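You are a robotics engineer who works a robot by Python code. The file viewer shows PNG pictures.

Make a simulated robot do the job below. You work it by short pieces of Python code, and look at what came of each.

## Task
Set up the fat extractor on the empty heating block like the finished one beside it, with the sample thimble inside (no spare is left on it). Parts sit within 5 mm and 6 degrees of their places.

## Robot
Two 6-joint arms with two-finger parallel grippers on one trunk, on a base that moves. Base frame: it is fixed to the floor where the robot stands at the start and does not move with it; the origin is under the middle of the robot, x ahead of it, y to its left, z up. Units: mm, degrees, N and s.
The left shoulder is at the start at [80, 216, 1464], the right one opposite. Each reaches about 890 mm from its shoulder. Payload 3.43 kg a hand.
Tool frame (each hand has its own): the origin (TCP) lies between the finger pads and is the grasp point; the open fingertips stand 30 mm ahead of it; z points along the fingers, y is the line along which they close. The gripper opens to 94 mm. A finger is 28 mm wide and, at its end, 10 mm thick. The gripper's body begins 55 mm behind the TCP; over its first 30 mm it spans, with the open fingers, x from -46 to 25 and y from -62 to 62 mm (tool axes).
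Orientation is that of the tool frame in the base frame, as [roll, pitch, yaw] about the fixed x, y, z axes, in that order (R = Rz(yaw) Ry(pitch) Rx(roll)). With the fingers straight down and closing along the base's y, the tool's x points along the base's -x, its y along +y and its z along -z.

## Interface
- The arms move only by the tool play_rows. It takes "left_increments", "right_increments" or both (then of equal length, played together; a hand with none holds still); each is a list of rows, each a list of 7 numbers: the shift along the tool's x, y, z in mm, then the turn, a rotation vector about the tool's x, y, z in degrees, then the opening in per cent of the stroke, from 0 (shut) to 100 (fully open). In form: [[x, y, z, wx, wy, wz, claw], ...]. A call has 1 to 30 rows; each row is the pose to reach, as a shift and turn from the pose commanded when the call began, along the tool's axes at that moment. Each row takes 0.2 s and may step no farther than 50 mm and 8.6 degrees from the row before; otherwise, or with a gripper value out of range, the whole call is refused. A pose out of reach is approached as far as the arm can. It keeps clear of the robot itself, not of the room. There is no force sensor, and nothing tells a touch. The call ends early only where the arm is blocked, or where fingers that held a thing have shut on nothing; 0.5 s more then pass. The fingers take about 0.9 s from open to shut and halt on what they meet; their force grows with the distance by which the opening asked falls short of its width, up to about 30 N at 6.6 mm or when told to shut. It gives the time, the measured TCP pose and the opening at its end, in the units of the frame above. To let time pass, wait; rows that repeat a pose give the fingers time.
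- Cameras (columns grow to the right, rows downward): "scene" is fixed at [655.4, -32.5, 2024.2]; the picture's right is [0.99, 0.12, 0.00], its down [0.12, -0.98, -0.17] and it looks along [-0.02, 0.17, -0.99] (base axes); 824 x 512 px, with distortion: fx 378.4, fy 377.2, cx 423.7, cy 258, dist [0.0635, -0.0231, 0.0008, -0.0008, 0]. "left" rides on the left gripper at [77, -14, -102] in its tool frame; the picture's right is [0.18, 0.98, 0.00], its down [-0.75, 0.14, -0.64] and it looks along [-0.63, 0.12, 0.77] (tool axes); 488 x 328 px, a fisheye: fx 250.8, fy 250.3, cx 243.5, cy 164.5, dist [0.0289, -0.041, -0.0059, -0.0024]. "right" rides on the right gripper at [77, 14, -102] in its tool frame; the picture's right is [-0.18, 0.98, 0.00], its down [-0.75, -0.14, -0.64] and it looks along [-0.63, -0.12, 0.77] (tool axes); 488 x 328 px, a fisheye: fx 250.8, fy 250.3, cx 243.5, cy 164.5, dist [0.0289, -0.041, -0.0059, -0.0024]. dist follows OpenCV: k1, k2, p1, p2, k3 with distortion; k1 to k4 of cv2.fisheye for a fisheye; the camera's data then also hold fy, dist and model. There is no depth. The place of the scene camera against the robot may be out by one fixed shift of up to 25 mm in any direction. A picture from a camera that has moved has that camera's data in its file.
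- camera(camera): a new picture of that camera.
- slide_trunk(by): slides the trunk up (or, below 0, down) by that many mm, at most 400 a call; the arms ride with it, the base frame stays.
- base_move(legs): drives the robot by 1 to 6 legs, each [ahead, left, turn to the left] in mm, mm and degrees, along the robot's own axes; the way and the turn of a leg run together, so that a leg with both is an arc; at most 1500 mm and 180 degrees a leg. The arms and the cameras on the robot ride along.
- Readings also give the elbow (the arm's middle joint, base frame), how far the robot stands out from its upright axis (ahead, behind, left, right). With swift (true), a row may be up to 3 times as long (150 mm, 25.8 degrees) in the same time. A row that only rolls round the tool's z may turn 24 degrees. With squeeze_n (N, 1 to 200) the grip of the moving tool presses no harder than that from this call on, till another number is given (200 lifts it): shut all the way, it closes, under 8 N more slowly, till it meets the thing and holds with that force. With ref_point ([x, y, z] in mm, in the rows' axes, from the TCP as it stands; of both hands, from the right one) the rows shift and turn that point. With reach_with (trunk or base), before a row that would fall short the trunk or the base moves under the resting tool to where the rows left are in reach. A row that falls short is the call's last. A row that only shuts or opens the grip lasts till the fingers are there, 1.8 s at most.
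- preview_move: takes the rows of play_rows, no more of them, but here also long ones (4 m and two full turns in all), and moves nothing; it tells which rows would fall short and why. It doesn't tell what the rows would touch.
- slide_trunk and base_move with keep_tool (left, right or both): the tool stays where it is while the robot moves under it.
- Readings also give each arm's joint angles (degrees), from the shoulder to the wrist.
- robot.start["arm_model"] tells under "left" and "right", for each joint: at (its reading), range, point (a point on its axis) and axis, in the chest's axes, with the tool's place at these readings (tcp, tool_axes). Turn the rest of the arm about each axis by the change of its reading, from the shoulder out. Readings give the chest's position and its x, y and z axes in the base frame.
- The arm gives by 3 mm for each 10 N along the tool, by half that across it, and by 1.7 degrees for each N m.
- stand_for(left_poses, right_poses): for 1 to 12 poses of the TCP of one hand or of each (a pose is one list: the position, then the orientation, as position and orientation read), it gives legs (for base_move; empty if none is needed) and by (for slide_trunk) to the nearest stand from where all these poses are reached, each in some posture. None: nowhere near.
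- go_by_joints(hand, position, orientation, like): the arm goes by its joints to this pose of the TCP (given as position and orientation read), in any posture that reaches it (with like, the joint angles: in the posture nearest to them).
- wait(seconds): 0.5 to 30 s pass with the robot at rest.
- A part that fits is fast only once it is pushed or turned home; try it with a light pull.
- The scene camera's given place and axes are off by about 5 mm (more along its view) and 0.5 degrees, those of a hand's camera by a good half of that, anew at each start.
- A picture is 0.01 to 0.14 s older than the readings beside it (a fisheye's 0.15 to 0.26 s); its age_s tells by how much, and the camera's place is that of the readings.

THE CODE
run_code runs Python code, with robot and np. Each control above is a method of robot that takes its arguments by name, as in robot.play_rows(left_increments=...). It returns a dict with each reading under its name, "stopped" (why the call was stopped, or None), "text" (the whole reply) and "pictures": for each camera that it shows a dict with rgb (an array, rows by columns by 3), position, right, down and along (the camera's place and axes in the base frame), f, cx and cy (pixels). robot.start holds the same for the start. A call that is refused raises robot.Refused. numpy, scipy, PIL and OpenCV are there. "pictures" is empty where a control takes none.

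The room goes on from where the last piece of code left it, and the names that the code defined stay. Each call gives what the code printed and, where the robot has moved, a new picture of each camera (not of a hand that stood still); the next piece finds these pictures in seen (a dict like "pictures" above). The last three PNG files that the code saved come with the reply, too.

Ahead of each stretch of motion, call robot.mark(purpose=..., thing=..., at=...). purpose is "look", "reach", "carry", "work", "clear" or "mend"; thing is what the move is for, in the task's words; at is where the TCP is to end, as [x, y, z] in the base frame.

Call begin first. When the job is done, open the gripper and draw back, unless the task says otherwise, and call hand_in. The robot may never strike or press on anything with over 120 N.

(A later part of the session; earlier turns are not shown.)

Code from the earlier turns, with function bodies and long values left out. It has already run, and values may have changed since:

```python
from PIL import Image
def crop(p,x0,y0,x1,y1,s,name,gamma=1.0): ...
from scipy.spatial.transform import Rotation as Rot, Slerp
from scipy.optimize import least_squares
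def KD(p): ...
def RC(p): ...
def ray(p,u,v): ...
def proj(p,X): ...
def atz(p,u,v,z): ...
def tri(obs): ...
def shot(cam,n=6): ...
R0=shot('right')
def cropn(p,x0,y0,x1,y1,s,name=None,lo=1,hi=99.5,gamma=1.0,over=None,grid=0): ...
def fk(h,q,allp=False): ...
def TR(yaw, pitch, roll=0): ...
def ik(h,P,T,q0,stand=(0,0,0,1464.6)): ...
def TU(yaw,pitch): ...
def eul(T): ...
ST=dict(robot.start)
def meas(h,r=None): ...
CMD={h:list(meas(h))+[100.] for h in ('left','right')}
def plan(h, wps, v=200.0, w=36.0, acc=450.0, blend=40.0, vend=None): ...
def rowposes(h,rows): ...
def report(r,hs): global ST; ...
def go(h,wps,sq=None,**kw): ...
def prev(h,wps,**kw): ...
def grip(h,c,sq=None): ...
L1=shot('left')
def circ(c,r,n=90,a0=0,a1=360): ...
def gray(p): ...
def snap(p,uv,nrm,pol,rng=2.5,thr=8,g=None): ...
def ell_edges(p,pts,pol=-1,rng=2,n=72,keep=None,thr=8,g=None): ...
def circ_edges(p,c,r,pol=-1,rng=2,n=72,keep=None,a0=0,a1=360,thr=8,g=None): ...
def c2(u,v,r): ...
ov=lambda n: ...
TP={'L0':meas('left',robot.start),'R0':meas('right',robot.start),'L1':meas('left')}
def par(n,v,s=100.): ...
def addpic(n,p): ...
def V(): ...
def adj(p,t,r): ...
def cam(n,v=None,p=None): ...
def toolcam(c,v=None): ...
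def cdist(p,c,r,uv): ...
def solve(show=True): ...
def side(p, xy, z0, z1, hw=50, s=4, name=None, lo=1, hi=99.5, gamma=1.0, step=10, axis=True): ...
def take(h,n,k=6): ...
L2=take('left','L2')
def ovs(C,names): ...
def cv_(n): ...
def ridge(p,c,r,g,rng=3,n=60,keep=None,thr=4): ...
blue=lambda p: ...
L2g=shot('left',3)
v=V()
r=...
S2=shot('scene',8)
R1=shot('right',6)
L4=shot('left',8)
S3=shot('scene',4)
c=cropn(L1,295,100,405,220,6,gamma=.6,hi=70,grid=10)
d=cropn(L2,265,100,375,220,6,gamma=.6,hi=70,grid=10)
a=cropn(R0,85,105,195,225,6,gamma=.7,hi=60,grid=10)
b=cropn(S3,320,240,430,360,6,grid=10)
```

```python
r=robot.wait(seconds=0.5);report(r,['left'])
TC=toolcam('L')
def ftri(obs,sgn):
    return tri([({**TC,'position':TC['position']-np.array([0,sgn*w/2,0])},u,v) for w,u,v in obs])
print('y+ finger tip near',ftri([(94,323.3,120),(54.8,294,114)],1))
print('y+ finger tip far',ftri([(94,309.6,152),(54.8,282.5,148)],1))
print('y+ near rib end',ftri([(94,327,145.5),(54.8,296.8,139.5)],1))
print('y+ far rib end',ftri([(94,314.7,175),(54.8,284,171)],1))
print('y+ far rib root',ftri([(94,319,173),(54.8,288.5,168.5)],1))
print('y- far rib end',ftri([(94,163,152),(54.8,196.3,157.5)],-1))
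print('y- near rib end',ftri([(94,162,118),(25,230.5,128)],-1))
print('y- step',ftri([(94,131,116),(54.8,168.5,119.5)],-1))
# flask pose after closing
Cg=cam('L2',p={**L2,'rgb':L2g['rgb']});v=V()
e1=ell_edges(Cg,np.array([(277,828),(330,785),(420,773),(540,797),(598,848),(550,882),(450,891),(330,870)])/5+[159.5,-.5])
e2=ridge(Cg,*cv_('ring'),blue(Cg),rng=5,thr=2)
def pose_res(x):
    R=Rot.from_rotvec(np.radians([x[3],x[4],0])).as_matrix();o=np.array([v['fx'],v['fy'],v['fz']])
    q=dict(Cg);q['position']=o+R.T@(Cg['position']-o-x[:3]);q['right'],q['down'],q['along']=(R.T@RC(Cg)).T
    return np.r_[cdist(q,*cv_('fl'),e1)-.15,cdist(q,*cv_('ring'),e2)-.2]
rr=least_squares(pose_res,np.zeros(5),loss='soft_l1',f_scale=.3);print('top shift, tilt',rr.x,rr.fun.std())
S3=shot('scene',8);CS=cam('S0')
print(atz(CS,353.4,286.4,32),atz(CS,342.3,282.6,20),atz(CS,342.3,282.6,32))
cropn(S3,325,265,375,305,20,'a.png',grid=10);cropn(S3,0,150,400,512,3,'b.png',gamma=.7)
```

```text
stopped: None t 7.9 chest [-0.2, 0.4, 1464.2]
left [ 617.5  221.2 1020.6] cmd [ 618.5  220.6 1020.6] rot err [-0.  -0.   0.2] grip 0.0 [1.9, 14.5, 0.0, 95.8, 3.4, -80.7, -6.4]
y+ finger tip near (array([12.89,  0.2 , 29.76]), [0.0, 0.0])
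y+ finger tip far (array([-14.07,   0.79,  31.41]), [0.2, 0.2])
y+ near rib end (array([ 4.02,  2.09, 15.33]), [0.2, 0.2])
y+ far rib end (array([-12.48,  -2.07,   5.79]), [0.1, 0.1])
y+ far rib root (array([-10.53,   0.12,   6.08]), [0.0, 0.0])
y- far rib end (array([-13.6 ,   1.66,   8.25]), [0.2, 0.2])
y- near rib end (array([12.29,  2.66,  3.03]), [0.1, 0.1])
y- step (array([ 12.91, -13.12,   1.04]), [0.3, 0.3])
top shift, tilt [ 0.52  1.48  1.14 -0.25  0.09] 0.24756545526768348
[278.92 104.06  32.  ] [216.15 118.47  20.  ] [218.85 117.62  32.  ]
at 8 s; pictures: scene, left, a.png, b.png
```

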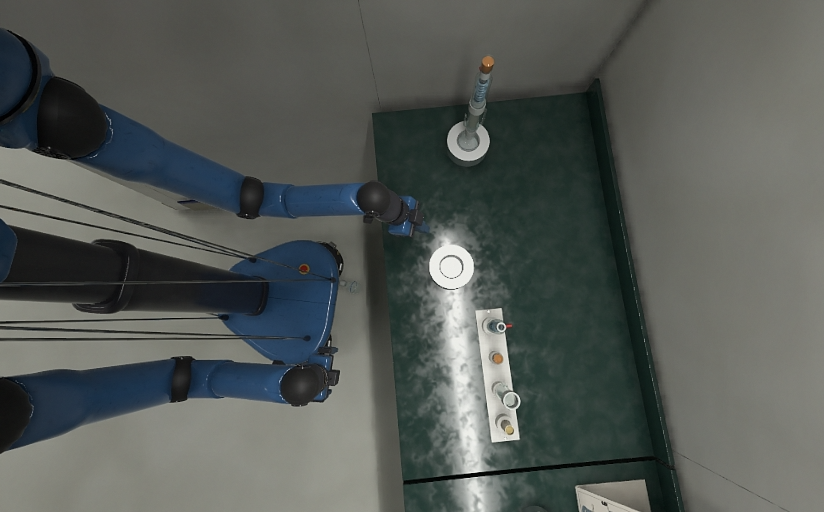

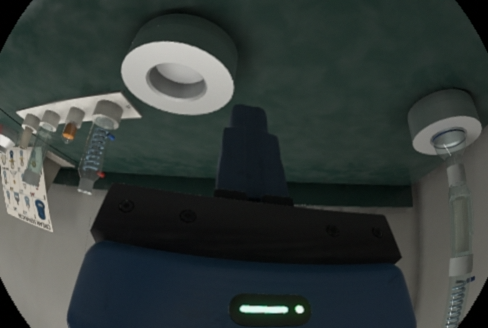

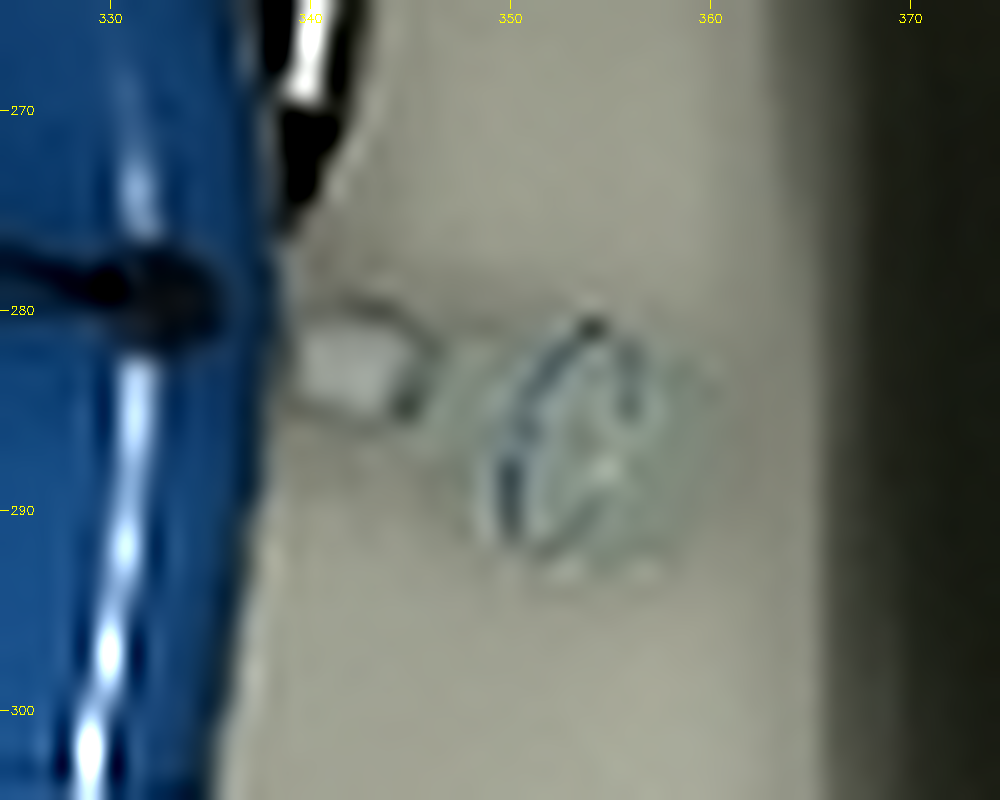

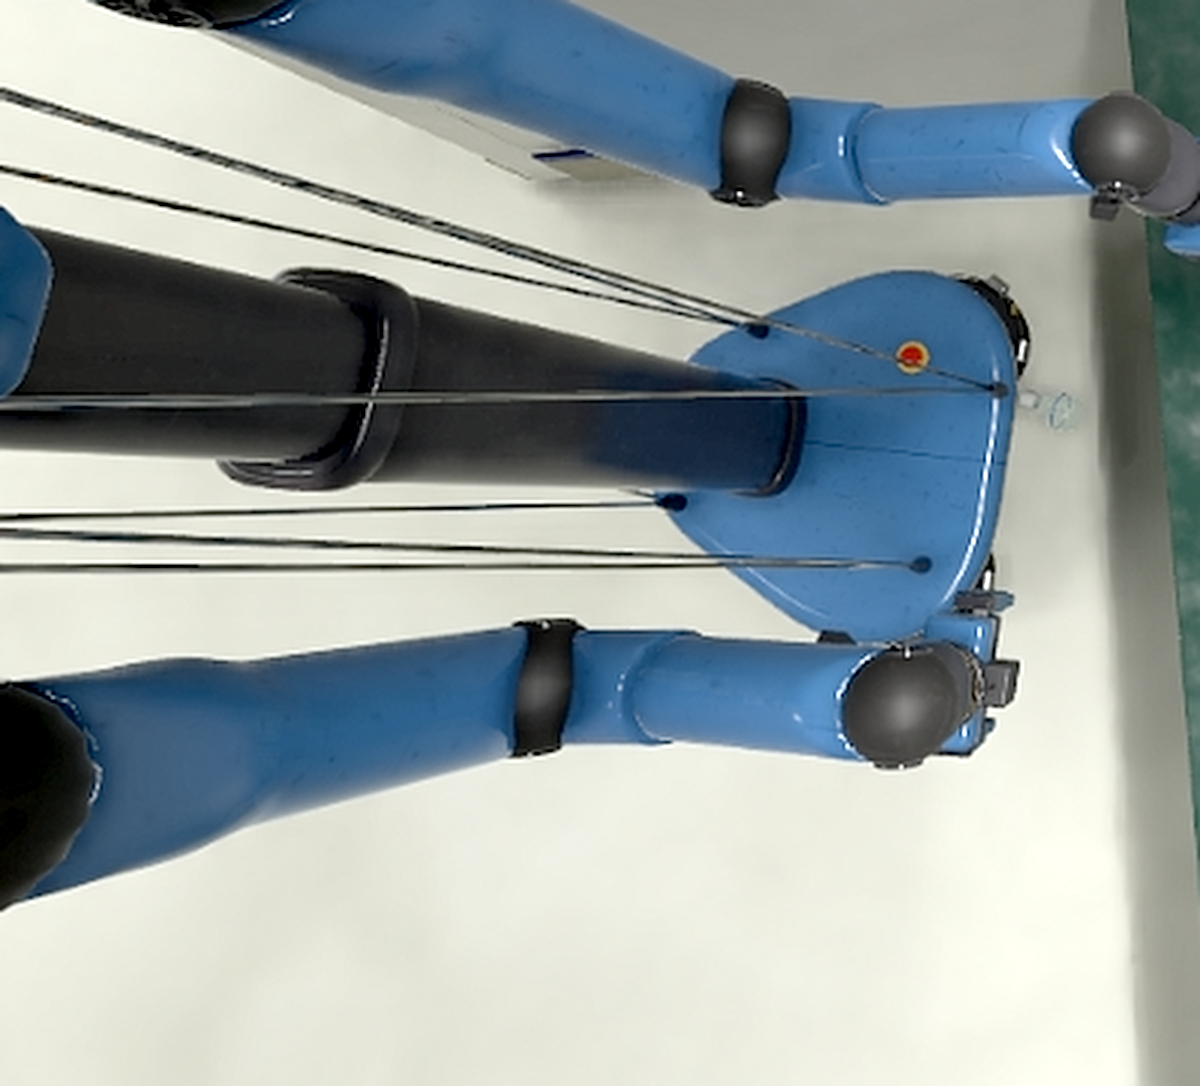

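```python
CS=cam('S0');print('edge',atz(CS,372.5,113,848),atz(CS,403.5,482,848))
CMD['left']=[(CMD['left'][0]+meas('left')[0])/2,TU(-5,60.1),0.]
W=[((420,120,975),TU(-13,90),70)]
prev('left',W)
robot.mark(purpose='mend',thing='flask',at=[217,118,35])
r=go('left',W,sq=200)
if not r['stopped']:
    r=robot.base_move(legs=[[-200,0,0]]);report(r,['left','right']);print(r['robot x, y, heading'],r['stands out'])
```

```text
edge [422.06 624.67 848.  ] [ 654.67 -472.89  848.  ]
8 every row is in reach
8 rows
stopped: None t 10.1 chest [-0.2, 0.4, 1464.2]
left [419.6 119.5 973.3] cmd [420. 120. 975.] rot err [0.07 0.29 0.3 ] grip 66.5 [-15.9, 0.8, 0.0, 109.5, 0.0, -110.7, 3.2]
stopped: None t 11.9 chest [-185.7, 0.4, 1463.9]
left [232.6 117.2 972.4] cmd [420. 120. 975.] rot err [-0.01  0.41  0.2 ] grip 66.5 [-15.8, 0.8, 0.0, 109.6, 0.1, -110.7, 3.2]
right [ 237.3 -180.7  997.3] cmd [ 424.7 -178.3  999. ] rot err [ 0.1  0.3 -0.3] grip 94.0 [-6.0, 0.9, 0.0, 114.3, 0.0, -115.1, 6.0]
[-194.3, -1.0, -0.3] [474.0, 347.0, 306.0, 306.0]
at 12 s; pictures: scene, right, left
```

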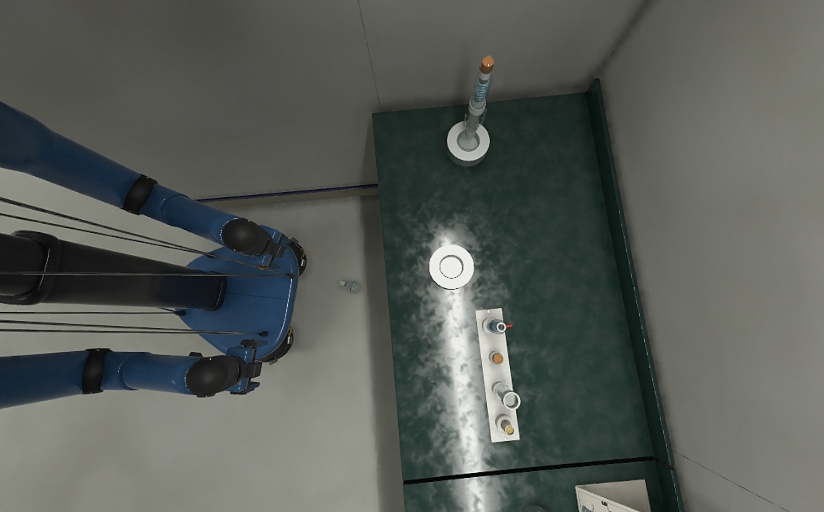

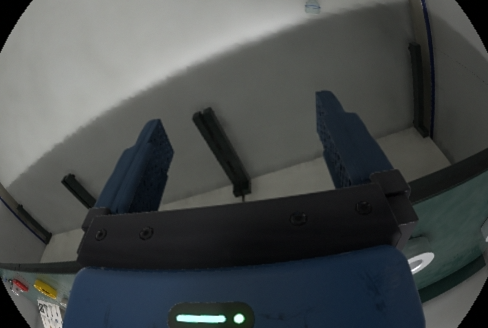

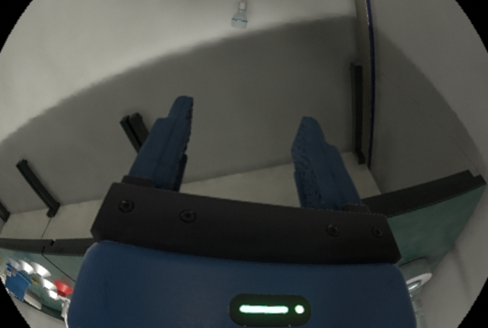

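```python
for zc in (800,770,740):
    print(zc,ik('left',(217,118,30),TU(-13,90),[-15,0,0,90,0,-90,0],(-186,0,0,zc)))
robot.mark(purpose='mend',thing='flask',at=[217,118,35])
r=robot.slide_trunk(by=-400);report(r,['left'])
if not r['stopped']:
    r=robot.slide_trunk(by=-310);report(r,['left','right'])
def sync(*hs):
    for h in hs: CMD[h][0],CMD[h][1]=meas(h)
sync('left','right')
LF1=cam('L',p=shot('left'));RF1=cam('R',p=shot('right'))
cropn(LF1,170,0,320,110,8,'a.png',grid=10);cropn(RF1,0,0,488,328,2,'b.png',grid=20)
```

```text
800 (array([-16.81,  10.3 ,   0.  ,  44.  ,   0.01, -54.32,   3.81]), 3.958457478284119e-13)
770 (array([-16.81,   5.58,   0.  ,  57.19,   0.01, -62.79,   3.81]), 1.886640586692831e-13)
740 (array([-16.81,   2.45,   0.  ,  67.26,   0.01, -69.73,   3.81]), 2.4048120439225114e-13)
stopped: None t 17.2 chest [-189.2, 0.4, 1064.8]
left [228.6 118.4 574.6] cmd [420. 120. 975.] rot err [-0.01  0.41  0.1 ] grip 66.5 [-15.8, 0.9, 0.0, 109.7, 0.1, -110.8, 3.2]
stopped: None t 21.6 chest [-190.4, -1.1, 754.3]
left [230.3 118.1 263.2] cmd [420. 120. 975.] rot err [-0.03  0.31  0.1 ] grip 66.5 [-15.8, 0.9, 0.0, 109.6, 0.1, -110.7, 3.1]
right [ 232.8 -181.2  289.1] cmd [ 424.7 -178.3  999. ] rot err [-0.1  0.  -0.3] grip 94.0 [-6.0, 0.9, 0.0, 114.3, 0.0, -115.1, 6.0]
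at 22 s; pictures: scene, right, left, a.png, b.png
```

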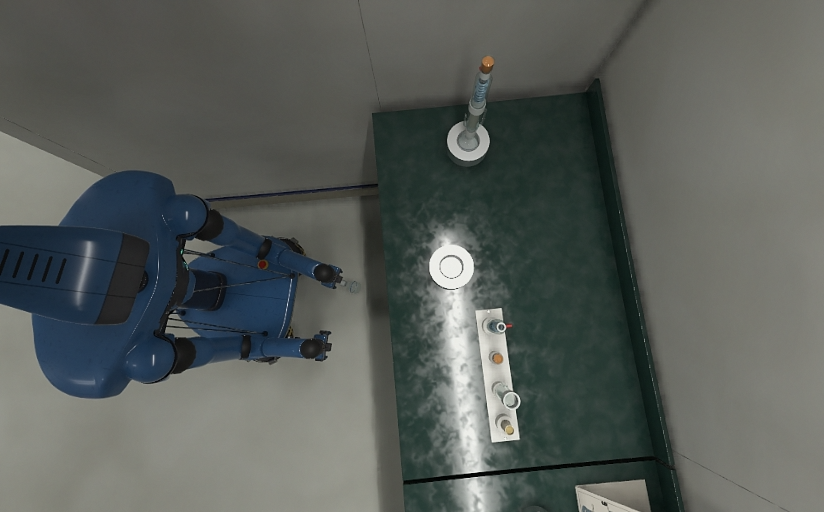

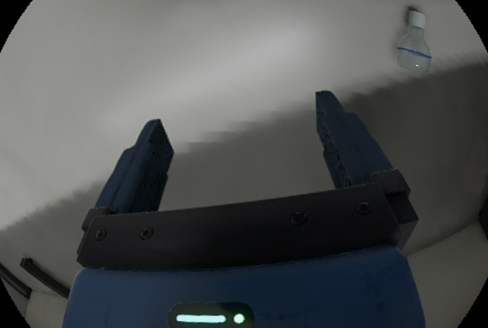

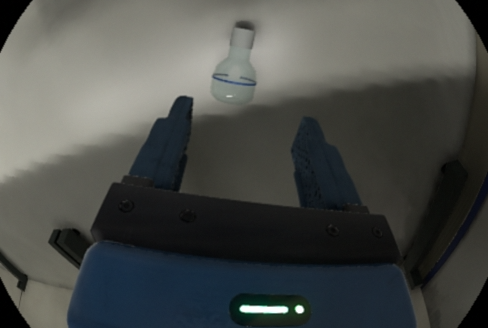

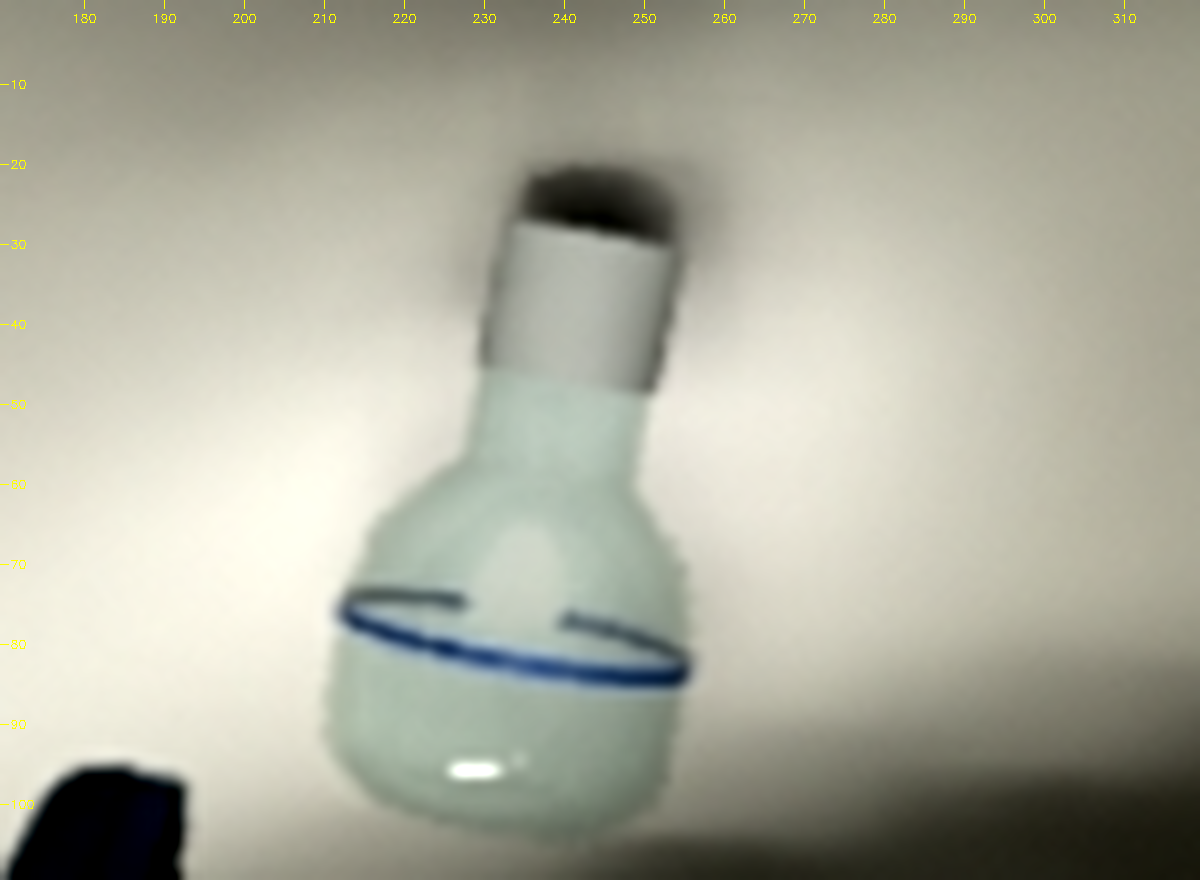

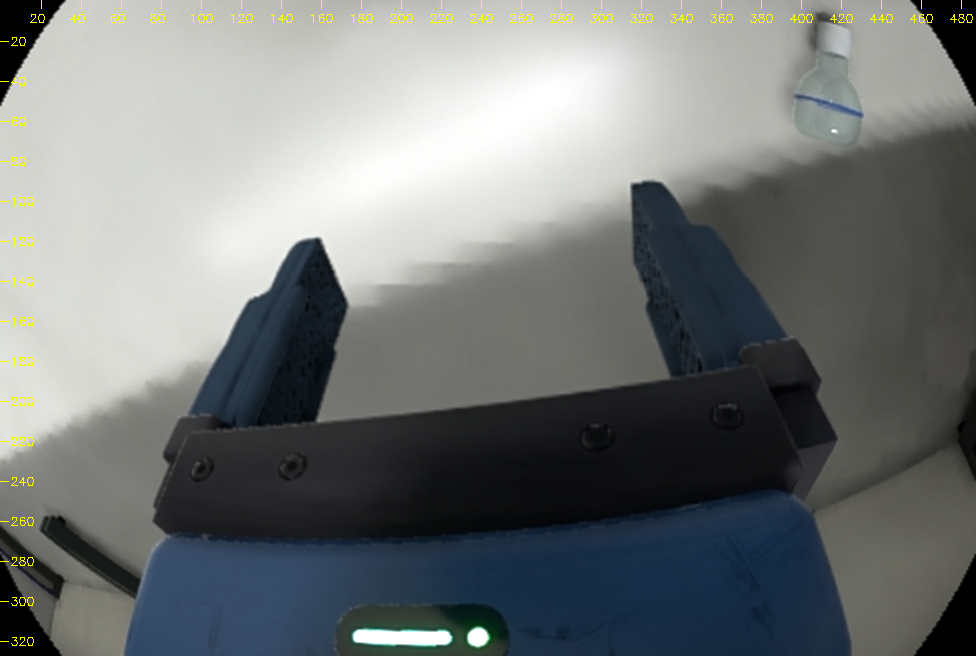

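```python
A=tri([(LF1,241.3,35.7),(RF1,416.2,19.3)]);B=tri([(LF1,233.5,79.3),(RF1,413.2,52)])
print(A,B,np.linalg.norm(A[0]-B[0]),np.degrees(np.arctan2(*(B[0]-A[0])[[1,0]])))
def flask_lines(top,ax):
    ax=ax/np.linalg.norm(ax);a=np.cross(ax,[0.1,0.2,1.]);a/=np.linalg.norm(a);b=np.cross(ax,a);t=np.linspace(0,6.283,50)[:,None]
    return np.vstack([top+ax*d+r*(np.cos(t)*a+np.sin(t)*b) for d,r in ((0,16.1),(27,16.1),(73,32.1))])
ax=(B[0]-A[0])/np.linalg.norm(A[0]-B[0]);FL=flask_lines(B[0]-73*ax,ax)
a=cropn(LF1,195,5,275,110,8,grid=10,over=[(proj(LF1,FL),(255,0,0))]);b=cropn(RF1,375,0,455,105,8,grid=10,over=[(proj(RF1,FL),(255,0,0))])
Image.fromarray(np.hstack([a,b])).save('a.png')
for st in [(0,0,0,1464),(100,0,0,1414),(180,0,5,1414),(180,0,5,1314),(180,0,5,1264)]:
    print(st)
    for yaw in (-30,-45,-60,-75):
        for z in (957,1030):
            q,e=ik('left',(725,140,z),TR(yaw,0),[10,20,0,60,110,-60,70],st)
            q2,e2=ik('left',(725,140,z),TR(yaw,0),[10,20,0,60,-70,60,-110],st)
            print(' ',yaw,z,q.round(0),round(e,1),q2.round(0),round(e2,1))
```

```text
(array([216.18, 115.46,  12.81]), [1.5, 1.5]) (array([275.53, 101.9 ,  23.96]), [0.1, 0.1]) 61.8940176188583 -12.873092732319975
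(0, 0, 0, 1464)
  -30 957 [  3.  37.   0.  12. 135. -50.  33.] 4.9 [   3.   37.    0.   12.  -45.   50. -147.] 4.9
  -30 1030 [  3.  22.   0.  54. 110. -36.  66.] 0.0 [   3.   22.    0.   54.  -70.   36. -114.] 0.0
  -45 957 [  7.  39.   0.  12. 115. -57.  45.] 23.6 [   7.   39.    0.   12.  -65.   57. -135.] 23.5
  -45 1030 [  8.  31.   0.  39. 105. -55.  65.] 0.0 [   8.   31.    0.   39.  -76.   55. -115.] 0.0
  -60 957 [ 10.  42.   0.  12. 101. -64.  53.] 47.3 [  10.   42.    0.   12.  -79.   64. -127.] 47.3
  -60 1030 [ 10.  46.   0.  12. 100. -71.  57.] 13.2 [  10.   46.    0.   12.  -80.   71. -123.] 13.2
  -75 957 [ 11.  44.   0.  12.  91. -72.  57.] 74.2 [  11.   44.    0.   12.  -89.   72. -123.] 74.2
  -75 1030 [ 11.  48.   0.  12.  91. -78.  61.] 42.4 [  11.   48.    0.   12.  -89.   78. -119.] 42.4
(100, 0, 0, 1414)
  -30 957 [  4.   4.   0.  74. 106. -36.  70.] 0.0 [   4.    4.    0.   74.  -74.   36. -110.] 0.0
  -30 1030 [  4.   2.   0.  90.  86. -34.  94.] 0.0 [  4.   2.   0.  90. -94.  34. -86.] 0.0
  -45 957 [ 10.  11.   0.  66.  99. -56.  74.] 0.0 [  10.   11.    0.   66.  -81.   56. -106.] 0.0
  -45 1030 [ 10.   8.   0.  83.  89. -55.  91.] 0.0 [ 10.   8.   0.  83. -91.  55. -89.] 0.0
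  -60 957 [ 13.  21.   0.  52.  95. -74.  72.] 0.0 [  13.   21.    0.   52.  -85.   74. -108.] 0.0
  -60 1030 [ 13.  16.   0.  72.  91. -73.  88.] 0.0 [ 13.  16.   0.  72. -89.  73. -92.] 0.0
  -75 957 [ 14.  39.   0.  19.  91. -89.  58.] 0.0 [  14.   39.    0.   19.  -89.   89. -122.] 0.0
  -75 1030 [ 14.  27.   0.  56.  90. -89.  83.] 0.0 [ 14.  27.   0.  56. -90.  89. -97.] 0.0
(180, 0, 5, 1414)
  -30 957 [ -1.  -6.   0.  85. 105. -35.  72.] 0.0 [  -1.   -6.    0.   85.  -75.   35. -108.] 0.0
  -30 1030 [ -1.  -8.   0. 101.  85. -34.  95.] 0.0 [ -1.  -8.   0. 101. -95.  34. -85.] 0.0
  -45 957 [  6.   0.   0.  79.  97. -56.  77.] 0.0 [   6.    0.    0.   79.  -83.   56. -103.] 0.0
  -45 1030 [  6.  -2.   0.  95.  88. -56.  94.] 0.0 [  6.  -2.   0.  95. -92.  56. -86.] 0.0
  -60 957 [  9.   9.   0.  69.  94. -74.  77.] 0.0 [   9.    9.    0.   69.  -86.   74. -103.] 0.0
  -60 1030 [  9.   6.   0.  86.  90. -74.  92.] 0.0 [  9.   6.   0.  86. -90.  74. -88.] 0.0
  -75 957 [ 10.  19.   0.  54.  90. -90.  73.] 0.0 [  10.   19.    0.   54.  -90.   90. -107.] 0.0
  -75 1030 [ 10.  15.   0.  74.  90. -90.  89.] 0.0 [ 10.  15.   0.  74. -90.  90. -91.] 0.0
(180, 0, 5, 1314)
  -30 957 [ -1.  -8.   0. 106.  78. -35. 104.] 0.0 [  -1.   -8.    0.  106. -102.   35.  -76.] 0.0
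  -30 1030 [ -1.  -6.   0. 117.  62. -39. 125.] 0.0 [  -1.   -6.    0.  117. -118.   39.  -55.] 0.0
  -45 957 [  6.  -2.   0. 100.  85. -56.  99.] 0.0 [  6.  -2.   0. 100. -95.  56. -81.] 0.0
  -45 1030 [  6.  -0.   0. 111.  76. -58. 115.] 0.0 [   6.   -0.    0.  111. -104.   58.  -65.] 0.0
  -60 957 [  9.   6.   0.  91.  88. -74.  97.] 0.0 [  9.   6.   0.  91. -92.  74. -83.] 0.0
  -60 1030 [  9.   7.   0. 102.  85. -75. 110.] 0.0 [  9.   7.   0. 102. -95.  75. -70.] 0.0
  -75 957 [ 10.  15.   0.  79.  90. -90.  94.] 0.0 [ 10.  15.   0.  79. -90.  90. -86.] 0.0
  -75 1030 [ 10.  15.   0.  91.  90. -90. 107.] 0.0 [ 10.  15.   0.  91. -90.  90. -73.] 0.0
(180, 0, 5, 1264)
  -30 957 [ -1.  -7.   0. 114.  67. -37. 119.] 0.0 [  -1.   -7.    0.  114. -113.   37.  -61.] 0.0
  -30 1030 [ -1.  -3.   0. 124.  53. -44. 137.] 0.0 [  -1.   -3.    0.  124. -127.   44.  -43.] 0.0
  -45 957 [  6.  -1.   0. 108.  79. -57. 110.] 0.0 [   6.   -1.    0.  108. -101.   57.  -70.] 0.0
  -45 1030 [  6.   2.   0. 118.  71. -61. 125.] 0.0 [   6.    2.    0.  118. -109.   61.  -55.] 0.0
  -60 957 [  9.   6.   0.  99.  86. -75. 106.] 0.0 [  9.   6.   0.  99. -94.  75. -74.] 0.0
  -60 1030 [  9.   9.   0. 109.  82. -76. 119.] 0.0 [  9.   9.   0. 109. -98.  76. -61.] 0.0
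  -75 957 [ 10.  15.   0.  88.  90. -90. 103.] 0.0 [ 10.  15.   0.  88. -90.  90. -77.] 0.0
  -75 1030 [ 10.  17.   0.  98.  90. -90. 115.] 0.0 [ 10.  17.   0.  98. -90.  90. -65.] 0.0
at 22 s; pictures: a.png
```

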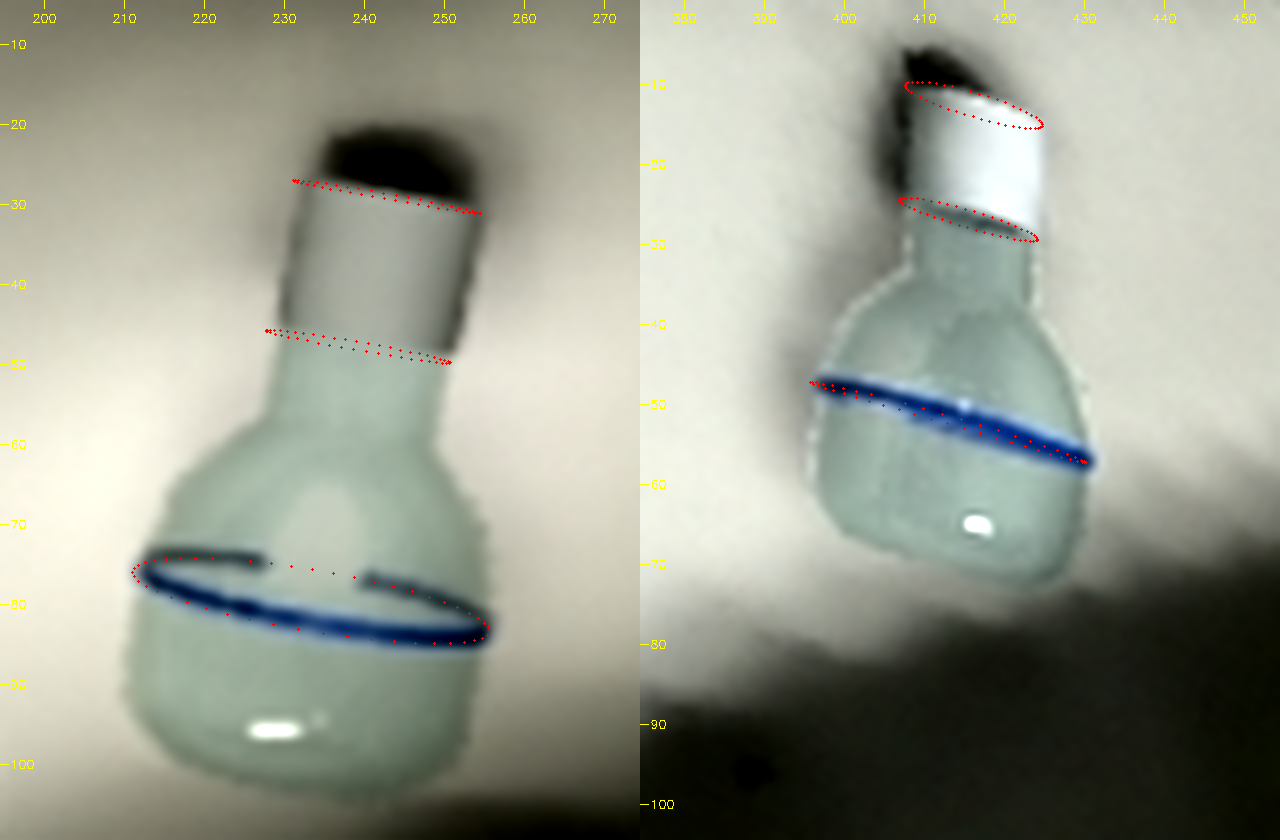

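```python
Tg=TU(-13,79)
robot.mark(purpose='mend',thing='flask',at=[217,116,36])
r=go('left',[(np.array([217,116.5,36])-Tg[:,2]*50,Tg,62)],v=180)
LF2=cam('L',p=shot('left'));RF2=cam('R',p=shot('right'))
cropn(LF2,160,30,330,200,6,'a.png',grid=10,over=[(proj(LF2,FL),(255,0,0))]);cropn(RF2,375,0,488,105,8,'b.png',grid=10,over=[(proj(RF2,FL),(255,0,0))])
```

```text
7 rows
stopped: None t 22.9 chest [-190.4, -1.1, 754.3]
left [215.5 118.1 132.1] cmd [207.7  118.65  85.08] rot err [0.67 2.92 0.2 ] grip 59.6 [-17.2, -6.6, 0.0, 93.2, -0.7, -78.6, 4.6]
at 23 s; pictures: scene, left, a.png, b.png
```

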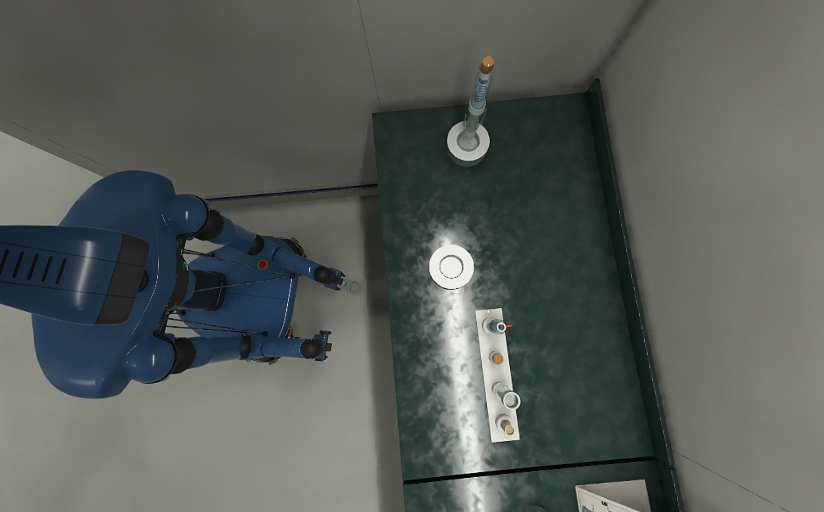

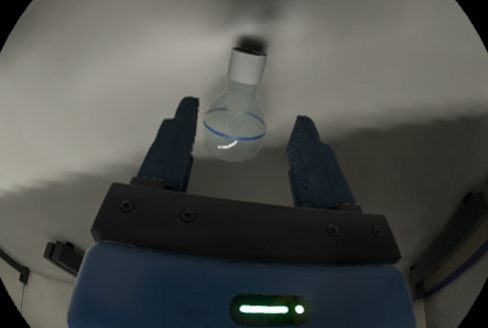

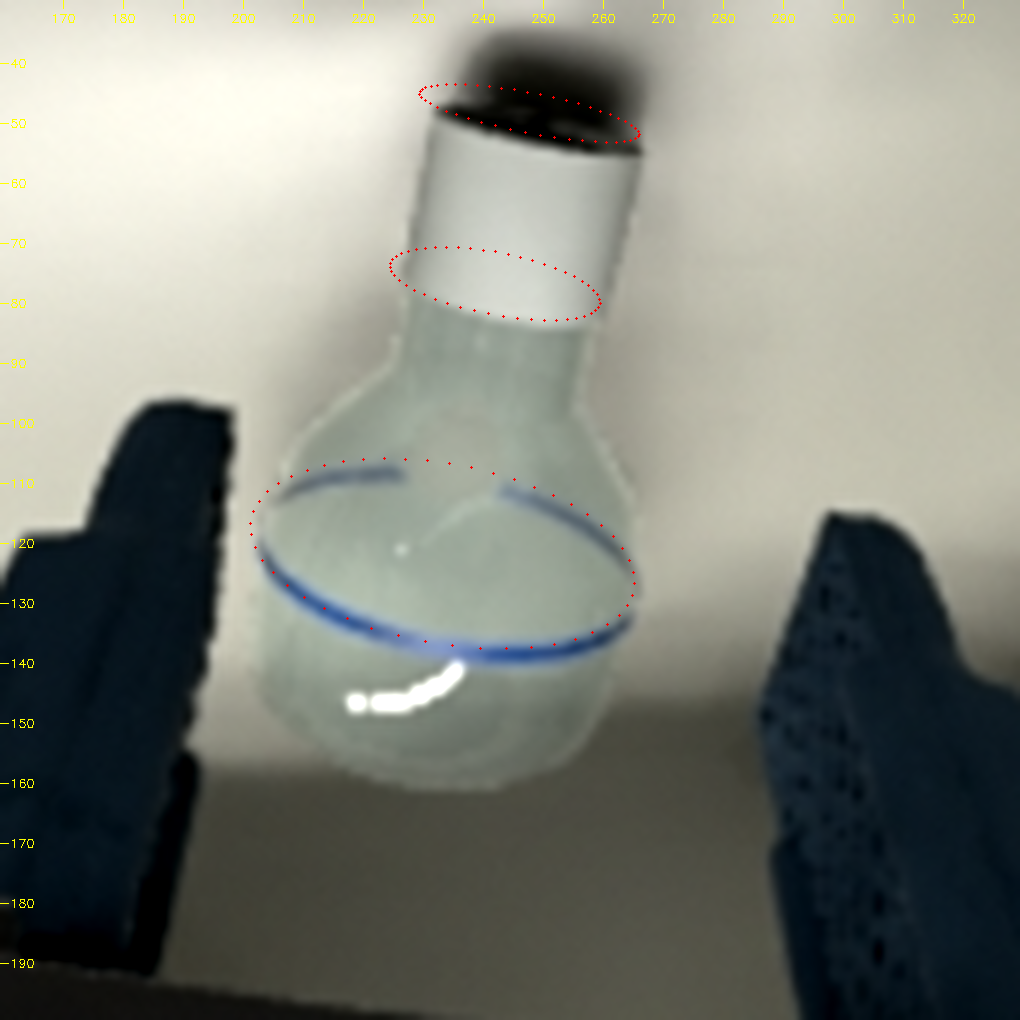

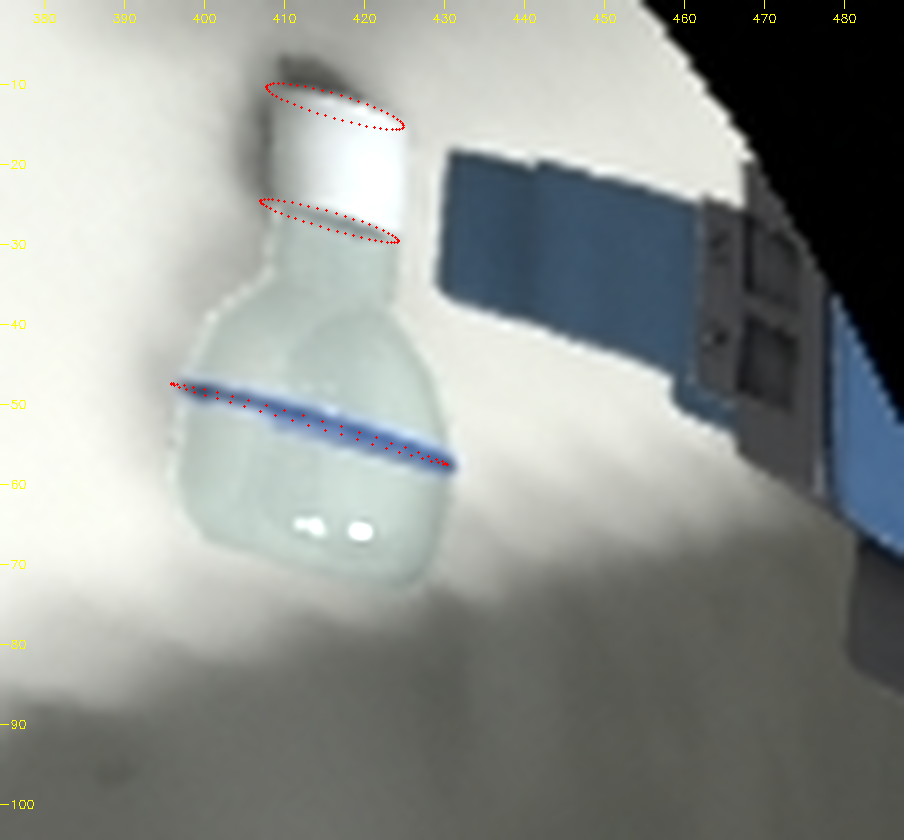

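```python
print(r['text'])
print(robot.preview_move(left_increments=[[0,0,0,0,0,0,62]])['text'])
print(robot.preview_move(left_increments=[[0,0,30,0,0,0,62],[0,0,60,0,0,0,62],[0,0,100,0,0,0,62]])['text'])
```

```text
time: 22.9
left_position: [215.5, 118.1, 132.1]
left_orientation: [180.0, 8.0, 167.2]
left_grip_width: 59.6
left_joint angles: [-17.2, -6.6, 0.0, 93.2, -0.7, -78.6, 4.6]
left_elbow: [-114.5, 219.8, 391.5]
left hand out of reach, approached as far as the arm can: row 5 (row 5: the arm would meet the robot's body; short by 11.0 mm and 1.0 degrees)
right_position: [232.7, -181.2, 288.6]
right_orientation: [-179.9, 0.1, 179.8]
right_grip_width: 94.0
right_joint angles: [-6.0, 0.9, 0.0, 114.2, 0.0, -115.1, 6.0]
right_elbow: [-70.0, -210.2, 393.1]
left joints allow a turn about the tool's z of: [170.0, 0.0]
trunk travel left (down, up): [-85.0, 755.0]
robot x, y, heading: [-189.1, 2.6, -0.2]
stands out: [470.0, 347.0, 306.0, 306.0]
chest position: [-190.4, -1.1, 754.3]
chest axes: [[1.0, -0.0033, -0.0001], [0.0033, 1.0, 0.0], [0.0001, 0.0, 1.0]]
every row is in reach
left hand would fall short: row 2, 3 (row 2: the arm would meet the robot's body; short by 9.0 mm and 0.0 degrees; the last pose is in reach with the trunk moved by 50.0 mm; with reach_with the robot looks for a place from which the rows are in reach)
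at 23 s; pictures: scene
```

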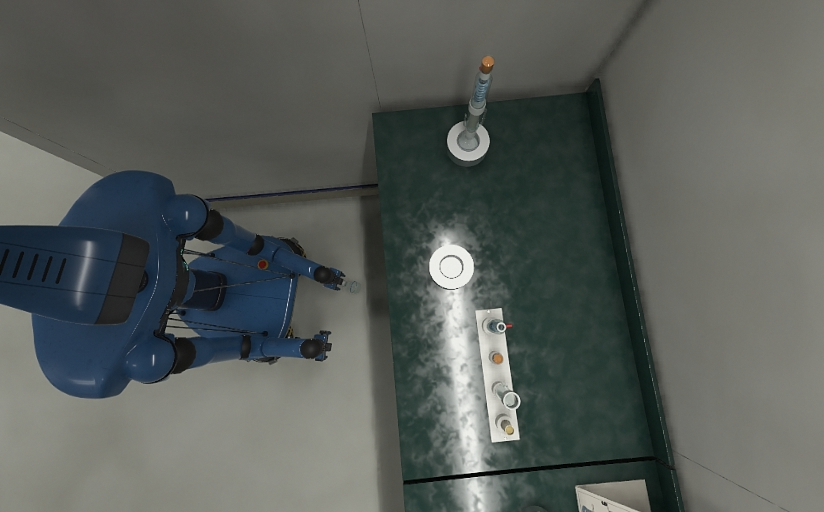

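```python
sync('left')
def report(r,hs):
    global ST
    ST=r;print('stopped:',r['stopped'],'t',r['time'],'chest',r['chest position'])
    for h in hs:
        P,T=meas(h,r);print(h,P,'cmd',CMD[h][0],'rot err',np.degrees(Rot.from_matrix(T@CMD[h][1].T).as_rotvec()),'grip',r[h+'_grip_width'],r[h+'_joint angles'])
    r['bad']=bool(r['stopped']) or 'out of reach' in r['text']
    if r['bad']: print(r['text']);sync(*hs)
def axR(yaw,slope):
    # body frame: z toward the mouth
    y,s=np.radians([yaw,slope]);z=-np.array([np.cos(y)*np.cos(s),np.sin(y)*np.cos(s),np.sin(s)]);yy=np.array([-np.sin(y),np.cos(y),0]);return np.c_[np.cross(yy,z),yy,z]
def inbody(C,o,R):
    q=dict(C);q['position']=R.T@(C['position']-o);q['right'],q['down'],q['along']=(R.T@RC(C)).T;return q
def axdist(q,uvs):
    out=[]
    for u,v_ in uvs:
        o,d=ray(q,u,v_);n=np.cross(d,[0,0,1.]);out.append(abs(o@n)/np.linalg.norm(n))
    return np.array(out)
x0=np.r_[B[0]-73*ax,-13,10.5];R_=axR(*x0[3:])
g2=ridge(inbody(LF2,x0[:3],R_),(0,0,-73),32.1,blue(LF2),rng=3,thr=3,n=80)
g1=ridge(inbody(LF1,x0[:3],R_),(0,0,-73),32.1,blue(LF1),rng=2,thr=3,n=80,keep=lambda u,v:217<u<250)
gr=ridge(inbody(RF1,x0[:3],R_),(0,0,-73),32.1,blue(RF1),rng=2,thr=3,n=80)
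s2=np.array([(433,125),(421,185),(408,250),(640,165),(625,230),(608,300)])/6+[159.5,29.5]
m2=np.array([(470,124),(520,141),(570,152),(620,156)])/6+[159.5,29.5]
def res(x):
    R=axR(*x[3:5]);q1=inbody(LF1,x[:3],R);q2=inbody(LF2,x[:3],R);s=x[5]
    return np.r_[cdist(q1,(0,0,-73*s),32.1*s,g1)*.5,cdist(q2,(0,0,-73*s),32.1*s,g2),(axdist(q2,s2)-16.1*s),cdist(q2,(0,0,0),16.1*s,m2),(s-1)/.008*.3]
rr=least_squares(res,np.r_[x0,1]);print(rr.x,rr.fun.std(),rr.fun[-11:]);XF=rr.x
R_=axR(*XF[3:5]);print('ring centre',XF[:3]-73*R_[:,2],'grasp',XF[:3]-16*R_[:,2])
Pg=XF[:3]-16*R_[:,2]-17*Tg[:,2];print(Pg)
print(robot.stand_for(left_poses=[list(map(float,Pg))+eul(Tg),[208,118,90]+eul(Tg)])['text'])
for st in [(-190,0,0,754),(-190,0,0,804),(-270,0,0,754),(-300,0,0,754)]:
    for P in (Pg,(208,118,90),(215,118,130)):
        q,e=ik('left',P,Tg,[-15,0,0,90,0,-90,0],st);print(st,q.round(1),round(e,1),fk('left',q,True)[2][3]+[0,0,st[3]])
```

```text
[206.18 119.55  15.08 -13.86  11.86   0.97] 0.21731220113686434 [-0.41 -0.38 -0.3  -0.64 -0.49 -0.44 -0.36  0.1   0.24 -0.04 -1.28]
ring centre [275.55 102.44  30.07] grasp [221.39 115.8   18.36]
[218.23 116.53  35.05]
legs: [[300.0, -225.0, 0.0]]
by: 0.0
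(-190, 0, 0, 754) [-17.3  -2.    0.   69.8  -1.  -56.8   4.7] 0.0 [102.79 208.46 390.67]
(-190, 0, 0, 754) [-17.6  -7.4   0.   86.1  -0.9 -67.7   4.9] 0.0 [ 70.04 218.71 390.01]
(-190, 0, 0, 754) [-17.2  -8.    0.   94.   -0.8 -75.1   4.3] 0.0 [ 66.68 219.67 390.13]
(-190, 0, 0, 804) [-17.3   4.    0.   51.8  -1.1 -44.9   5. ] 0.0 [139.04 197.18 445.21]
(-190, 0, 0, 804) [-17.6  -4.1   0.   73.   -1.  -57.9   5.1] 0.0 [ 90.16 212.33 440.04]
(-190, 0, 0, 804) [-17.2  -5.9   0.   82.6  -0.9 -65.8   4.5] 0.0 [ 79.63 215.67 439.87]
(-270, 0, 0, 754) [-13.7  11.9   0.   52.4  -0.2 -53.3   0.8] 0.0 [187.63 189.32 407.22]
(-270, 0, 0, 754) [-13.9   5.1   0.   72.3  -0.2 -66.4   0.9] 0.0 [146.78 199.09 396.48]
(-270, 0, 0, 754) [-13.6   4.4   0.   80.6  -0.1 -74.    0.6] 0.0 [142.51 200.44 395.65]
(-300, 0, 0, 754) [-12.7  18.6   0.   42.5   0.1 -50.   -0.3] 0.0 [226.56 182.51 422.43]
(-300, 0, 0, 754) [-12.8  10.3   0.   65.7   0.  -65.   -0.2] 0.0 [178.25 193.19 404.17]
(-300, 0, 0, 754) [-12.6   9.3   0.   74.4   0.1 -72.7  -0.4] 0.0 [172.75 194.82 402.57]
at 23 s; pictures: scene
```

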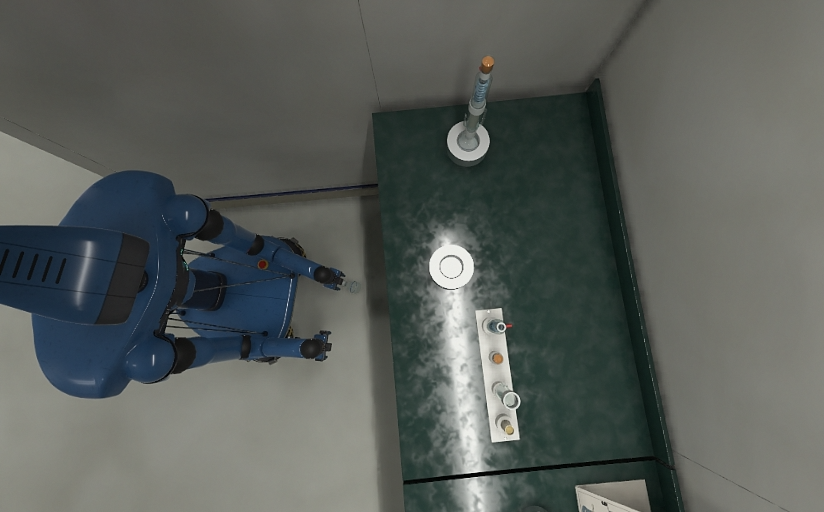

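```python
robot.mark(purpose='mend',thing='flask',at=[218,116.5,35])
r=robot.slide_trunk(by=55,keep_tool='left');report(r,['left']);sync('left','right')
Tg=TU(-13.8,79)
prev('left',[(Pg-Tg[:,2]*45,Tg,55),(Pg,Tg,55)],v=120)
```

```text
stopped: None t 24.4 chest [-188.8, 0.1, 809.1]
left [214.2 117.4 131.2] cmd [215.5 118.1 132.1] rot err [ 0.1  -0.02 -0.09] grip 59.6 [-17.2, -4.3, 0.0, 80.6, -0.8, -68.3, 4.8]
6 left hand would fall short: row 1, 2, 3, 4, 5, 6 (row 1: the arm would meet the robot's body; short by 7.0 mm and 0.0 degrees; no clear posture reaches the last pose from here; it does with the base 318.0 mm ahead and -318.0 to the left; with reach_with the robot looks for a place from which the rows are in reach)
at 24 s; pictures: scene, right
```

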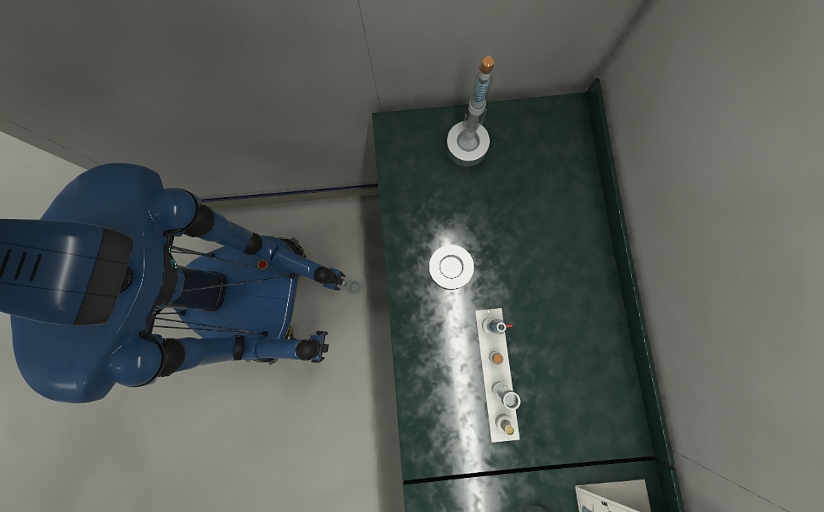

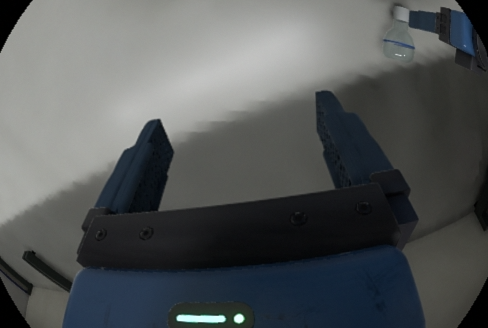

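```python
def rel(h,P,T,c=55):
    P0,T0,_=CMD[h];return [float(x) for x in np.r_[T0.T@(np.array(P,float)-P0),np.degrees(Rot.from_matrix(T0.T@T).as_rotvec()),c]]
for pit in (79,83,87):
    for dx in (0,20,40,70):
        out=[]
        for z in (130,100,70,35):
            t=robot.preview_move(left_increments=[rel('left',(218+dx,116.5,z),TU(-13.8,pit))])['text']
            out.append('ok' if 'every row' in t else t[40:110])
        print(pit,dx,out)
```

```text
79 0 [": the arm would meet the robot's body; short by 3.0 mm and 3.0 degrees", ": the arm would meet the robot's body; short by 28.0 mm and 3.0 degree", ": the arm would meet the robot's body; short by 57.0 mm and 3.0 degree", ": the arm would meet the robot's body; short by 91.0 mm and 3.0 degree"]
79 20 ['ok', 'ok', 'ok', 'ok']
79 40 ['ok', 'ok', 'ok', 'ok']
79 70 ['ok', 'ok', 'ok', 'ok']
83 0 ['ok', 'ok', 'ok', 'ok']
83 20 ['ok', 'ok', 'ok', 'ok']
83 40 ['ok', 'ok', 'ok', 'ok']
83 70 ['ok', 'ok', 'ok', ': the arm is stretched; short by 3.0 mm and 0.0 degrees; the last pose']
87 0 ['ok', 'ok', 'ok', 'ok']
87 20 ['ok', 'ok', 'ok', 'ok']
87 40 ['ok', 'ok', 'ok', 'ok']
87 70 ['ok', 'ok', 'ok', ': the arm is stretched; short by 10.0 mm and 0.0 degrees; the last pos']
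at 24 s; pictures: scene
```

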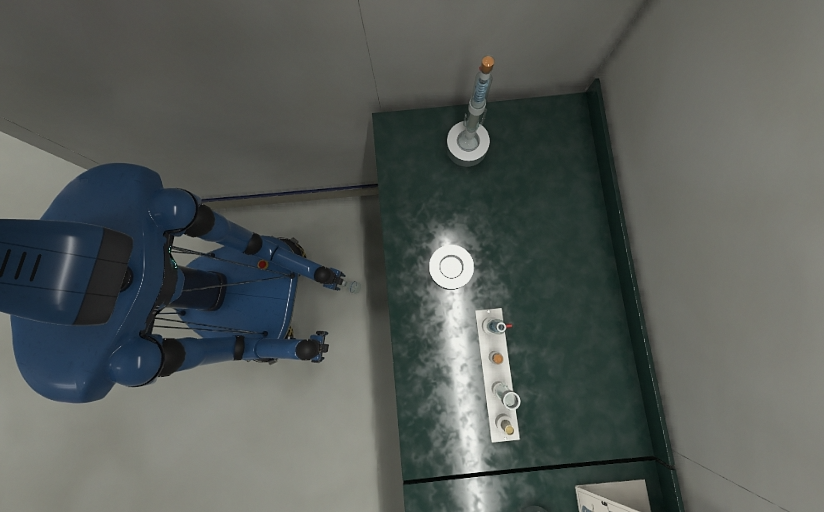

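```python
LF3=cam('L',p=shot('left'))
R_=axR(*XF[3:5]);s=XF[5]
g3=ridge(inbody(LF3,XF[:3],R_),(0,0,-73*s),32.1*s,blue(LF3),rng=3,thr=3,n=80)
rr=least_squares(lambda d:np.r_[cdist(inbody(LF3,XF[:3]+d,R_),(0,0,-73*s),32.1*s,g3),d*.1],np.zeros(3));print('shift',rr.x,len(g3))
Tg=TU(-13.8,83)
Pg=XF[:3]+rr.x*.7-15.5*R_[:,2]-18*Tg[:,2];print(Pg)
W=[(Pg,Tg,52)]
rows,_=plan('left',W,v=100,acc=250);t=robot.preview_move(left_increments=rows.tolist())['text'];print(t)
if 'every row' in t:
    r=go('left',W,v=100,acc=250)
    LF4=cam('L',p=shot('left'));RF4=cam('R',p=shot('right'))
    def flask_lines(top,ax,s=.97):
        ax=ax/np.linalg.norm(ax);a=np.cross(ax,[0.1,0.2,1.]);a/=np.linalg.norm(a);b=np.cross(ax,a);t=np.linspace(0,6.283,50)[:,None]
        return np.vstack([top+s*(ax*d+r*(np.cos(t)*a+np.sin(t)*b)) for d,r in ((0,16.1),(27,16.1),(73,32.1))])
    FL=flask_lines(XF[:3]+rr.x,-R_[:,2])
    cropn(LF4,160,60,330,220,6,'a.png',grid=10,gamma=.7,over=[(proj(LF4,FL),(255,0,0))]);cropn(RF4,360,0,460,80,10,'b.png',grid=10)
```

```text
shift [-2.3   0.62  2.12] 62
[217.17 116.88  37.61]
every row is in reach
7 rows
stopped: None t 26.3 chest [-188.8, 0.1, 809.0]
left [217.9 118.6  36.9] cmd [217.17 116.88  37.61] rot err [-0.1   0.02 -0.01] grip 49.6 [-16.4, 6.3, 0.0, 48.8, -0.1, -48.1, 2.8]
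at 26 s; pictures: scene, left, a.png, b.png
```

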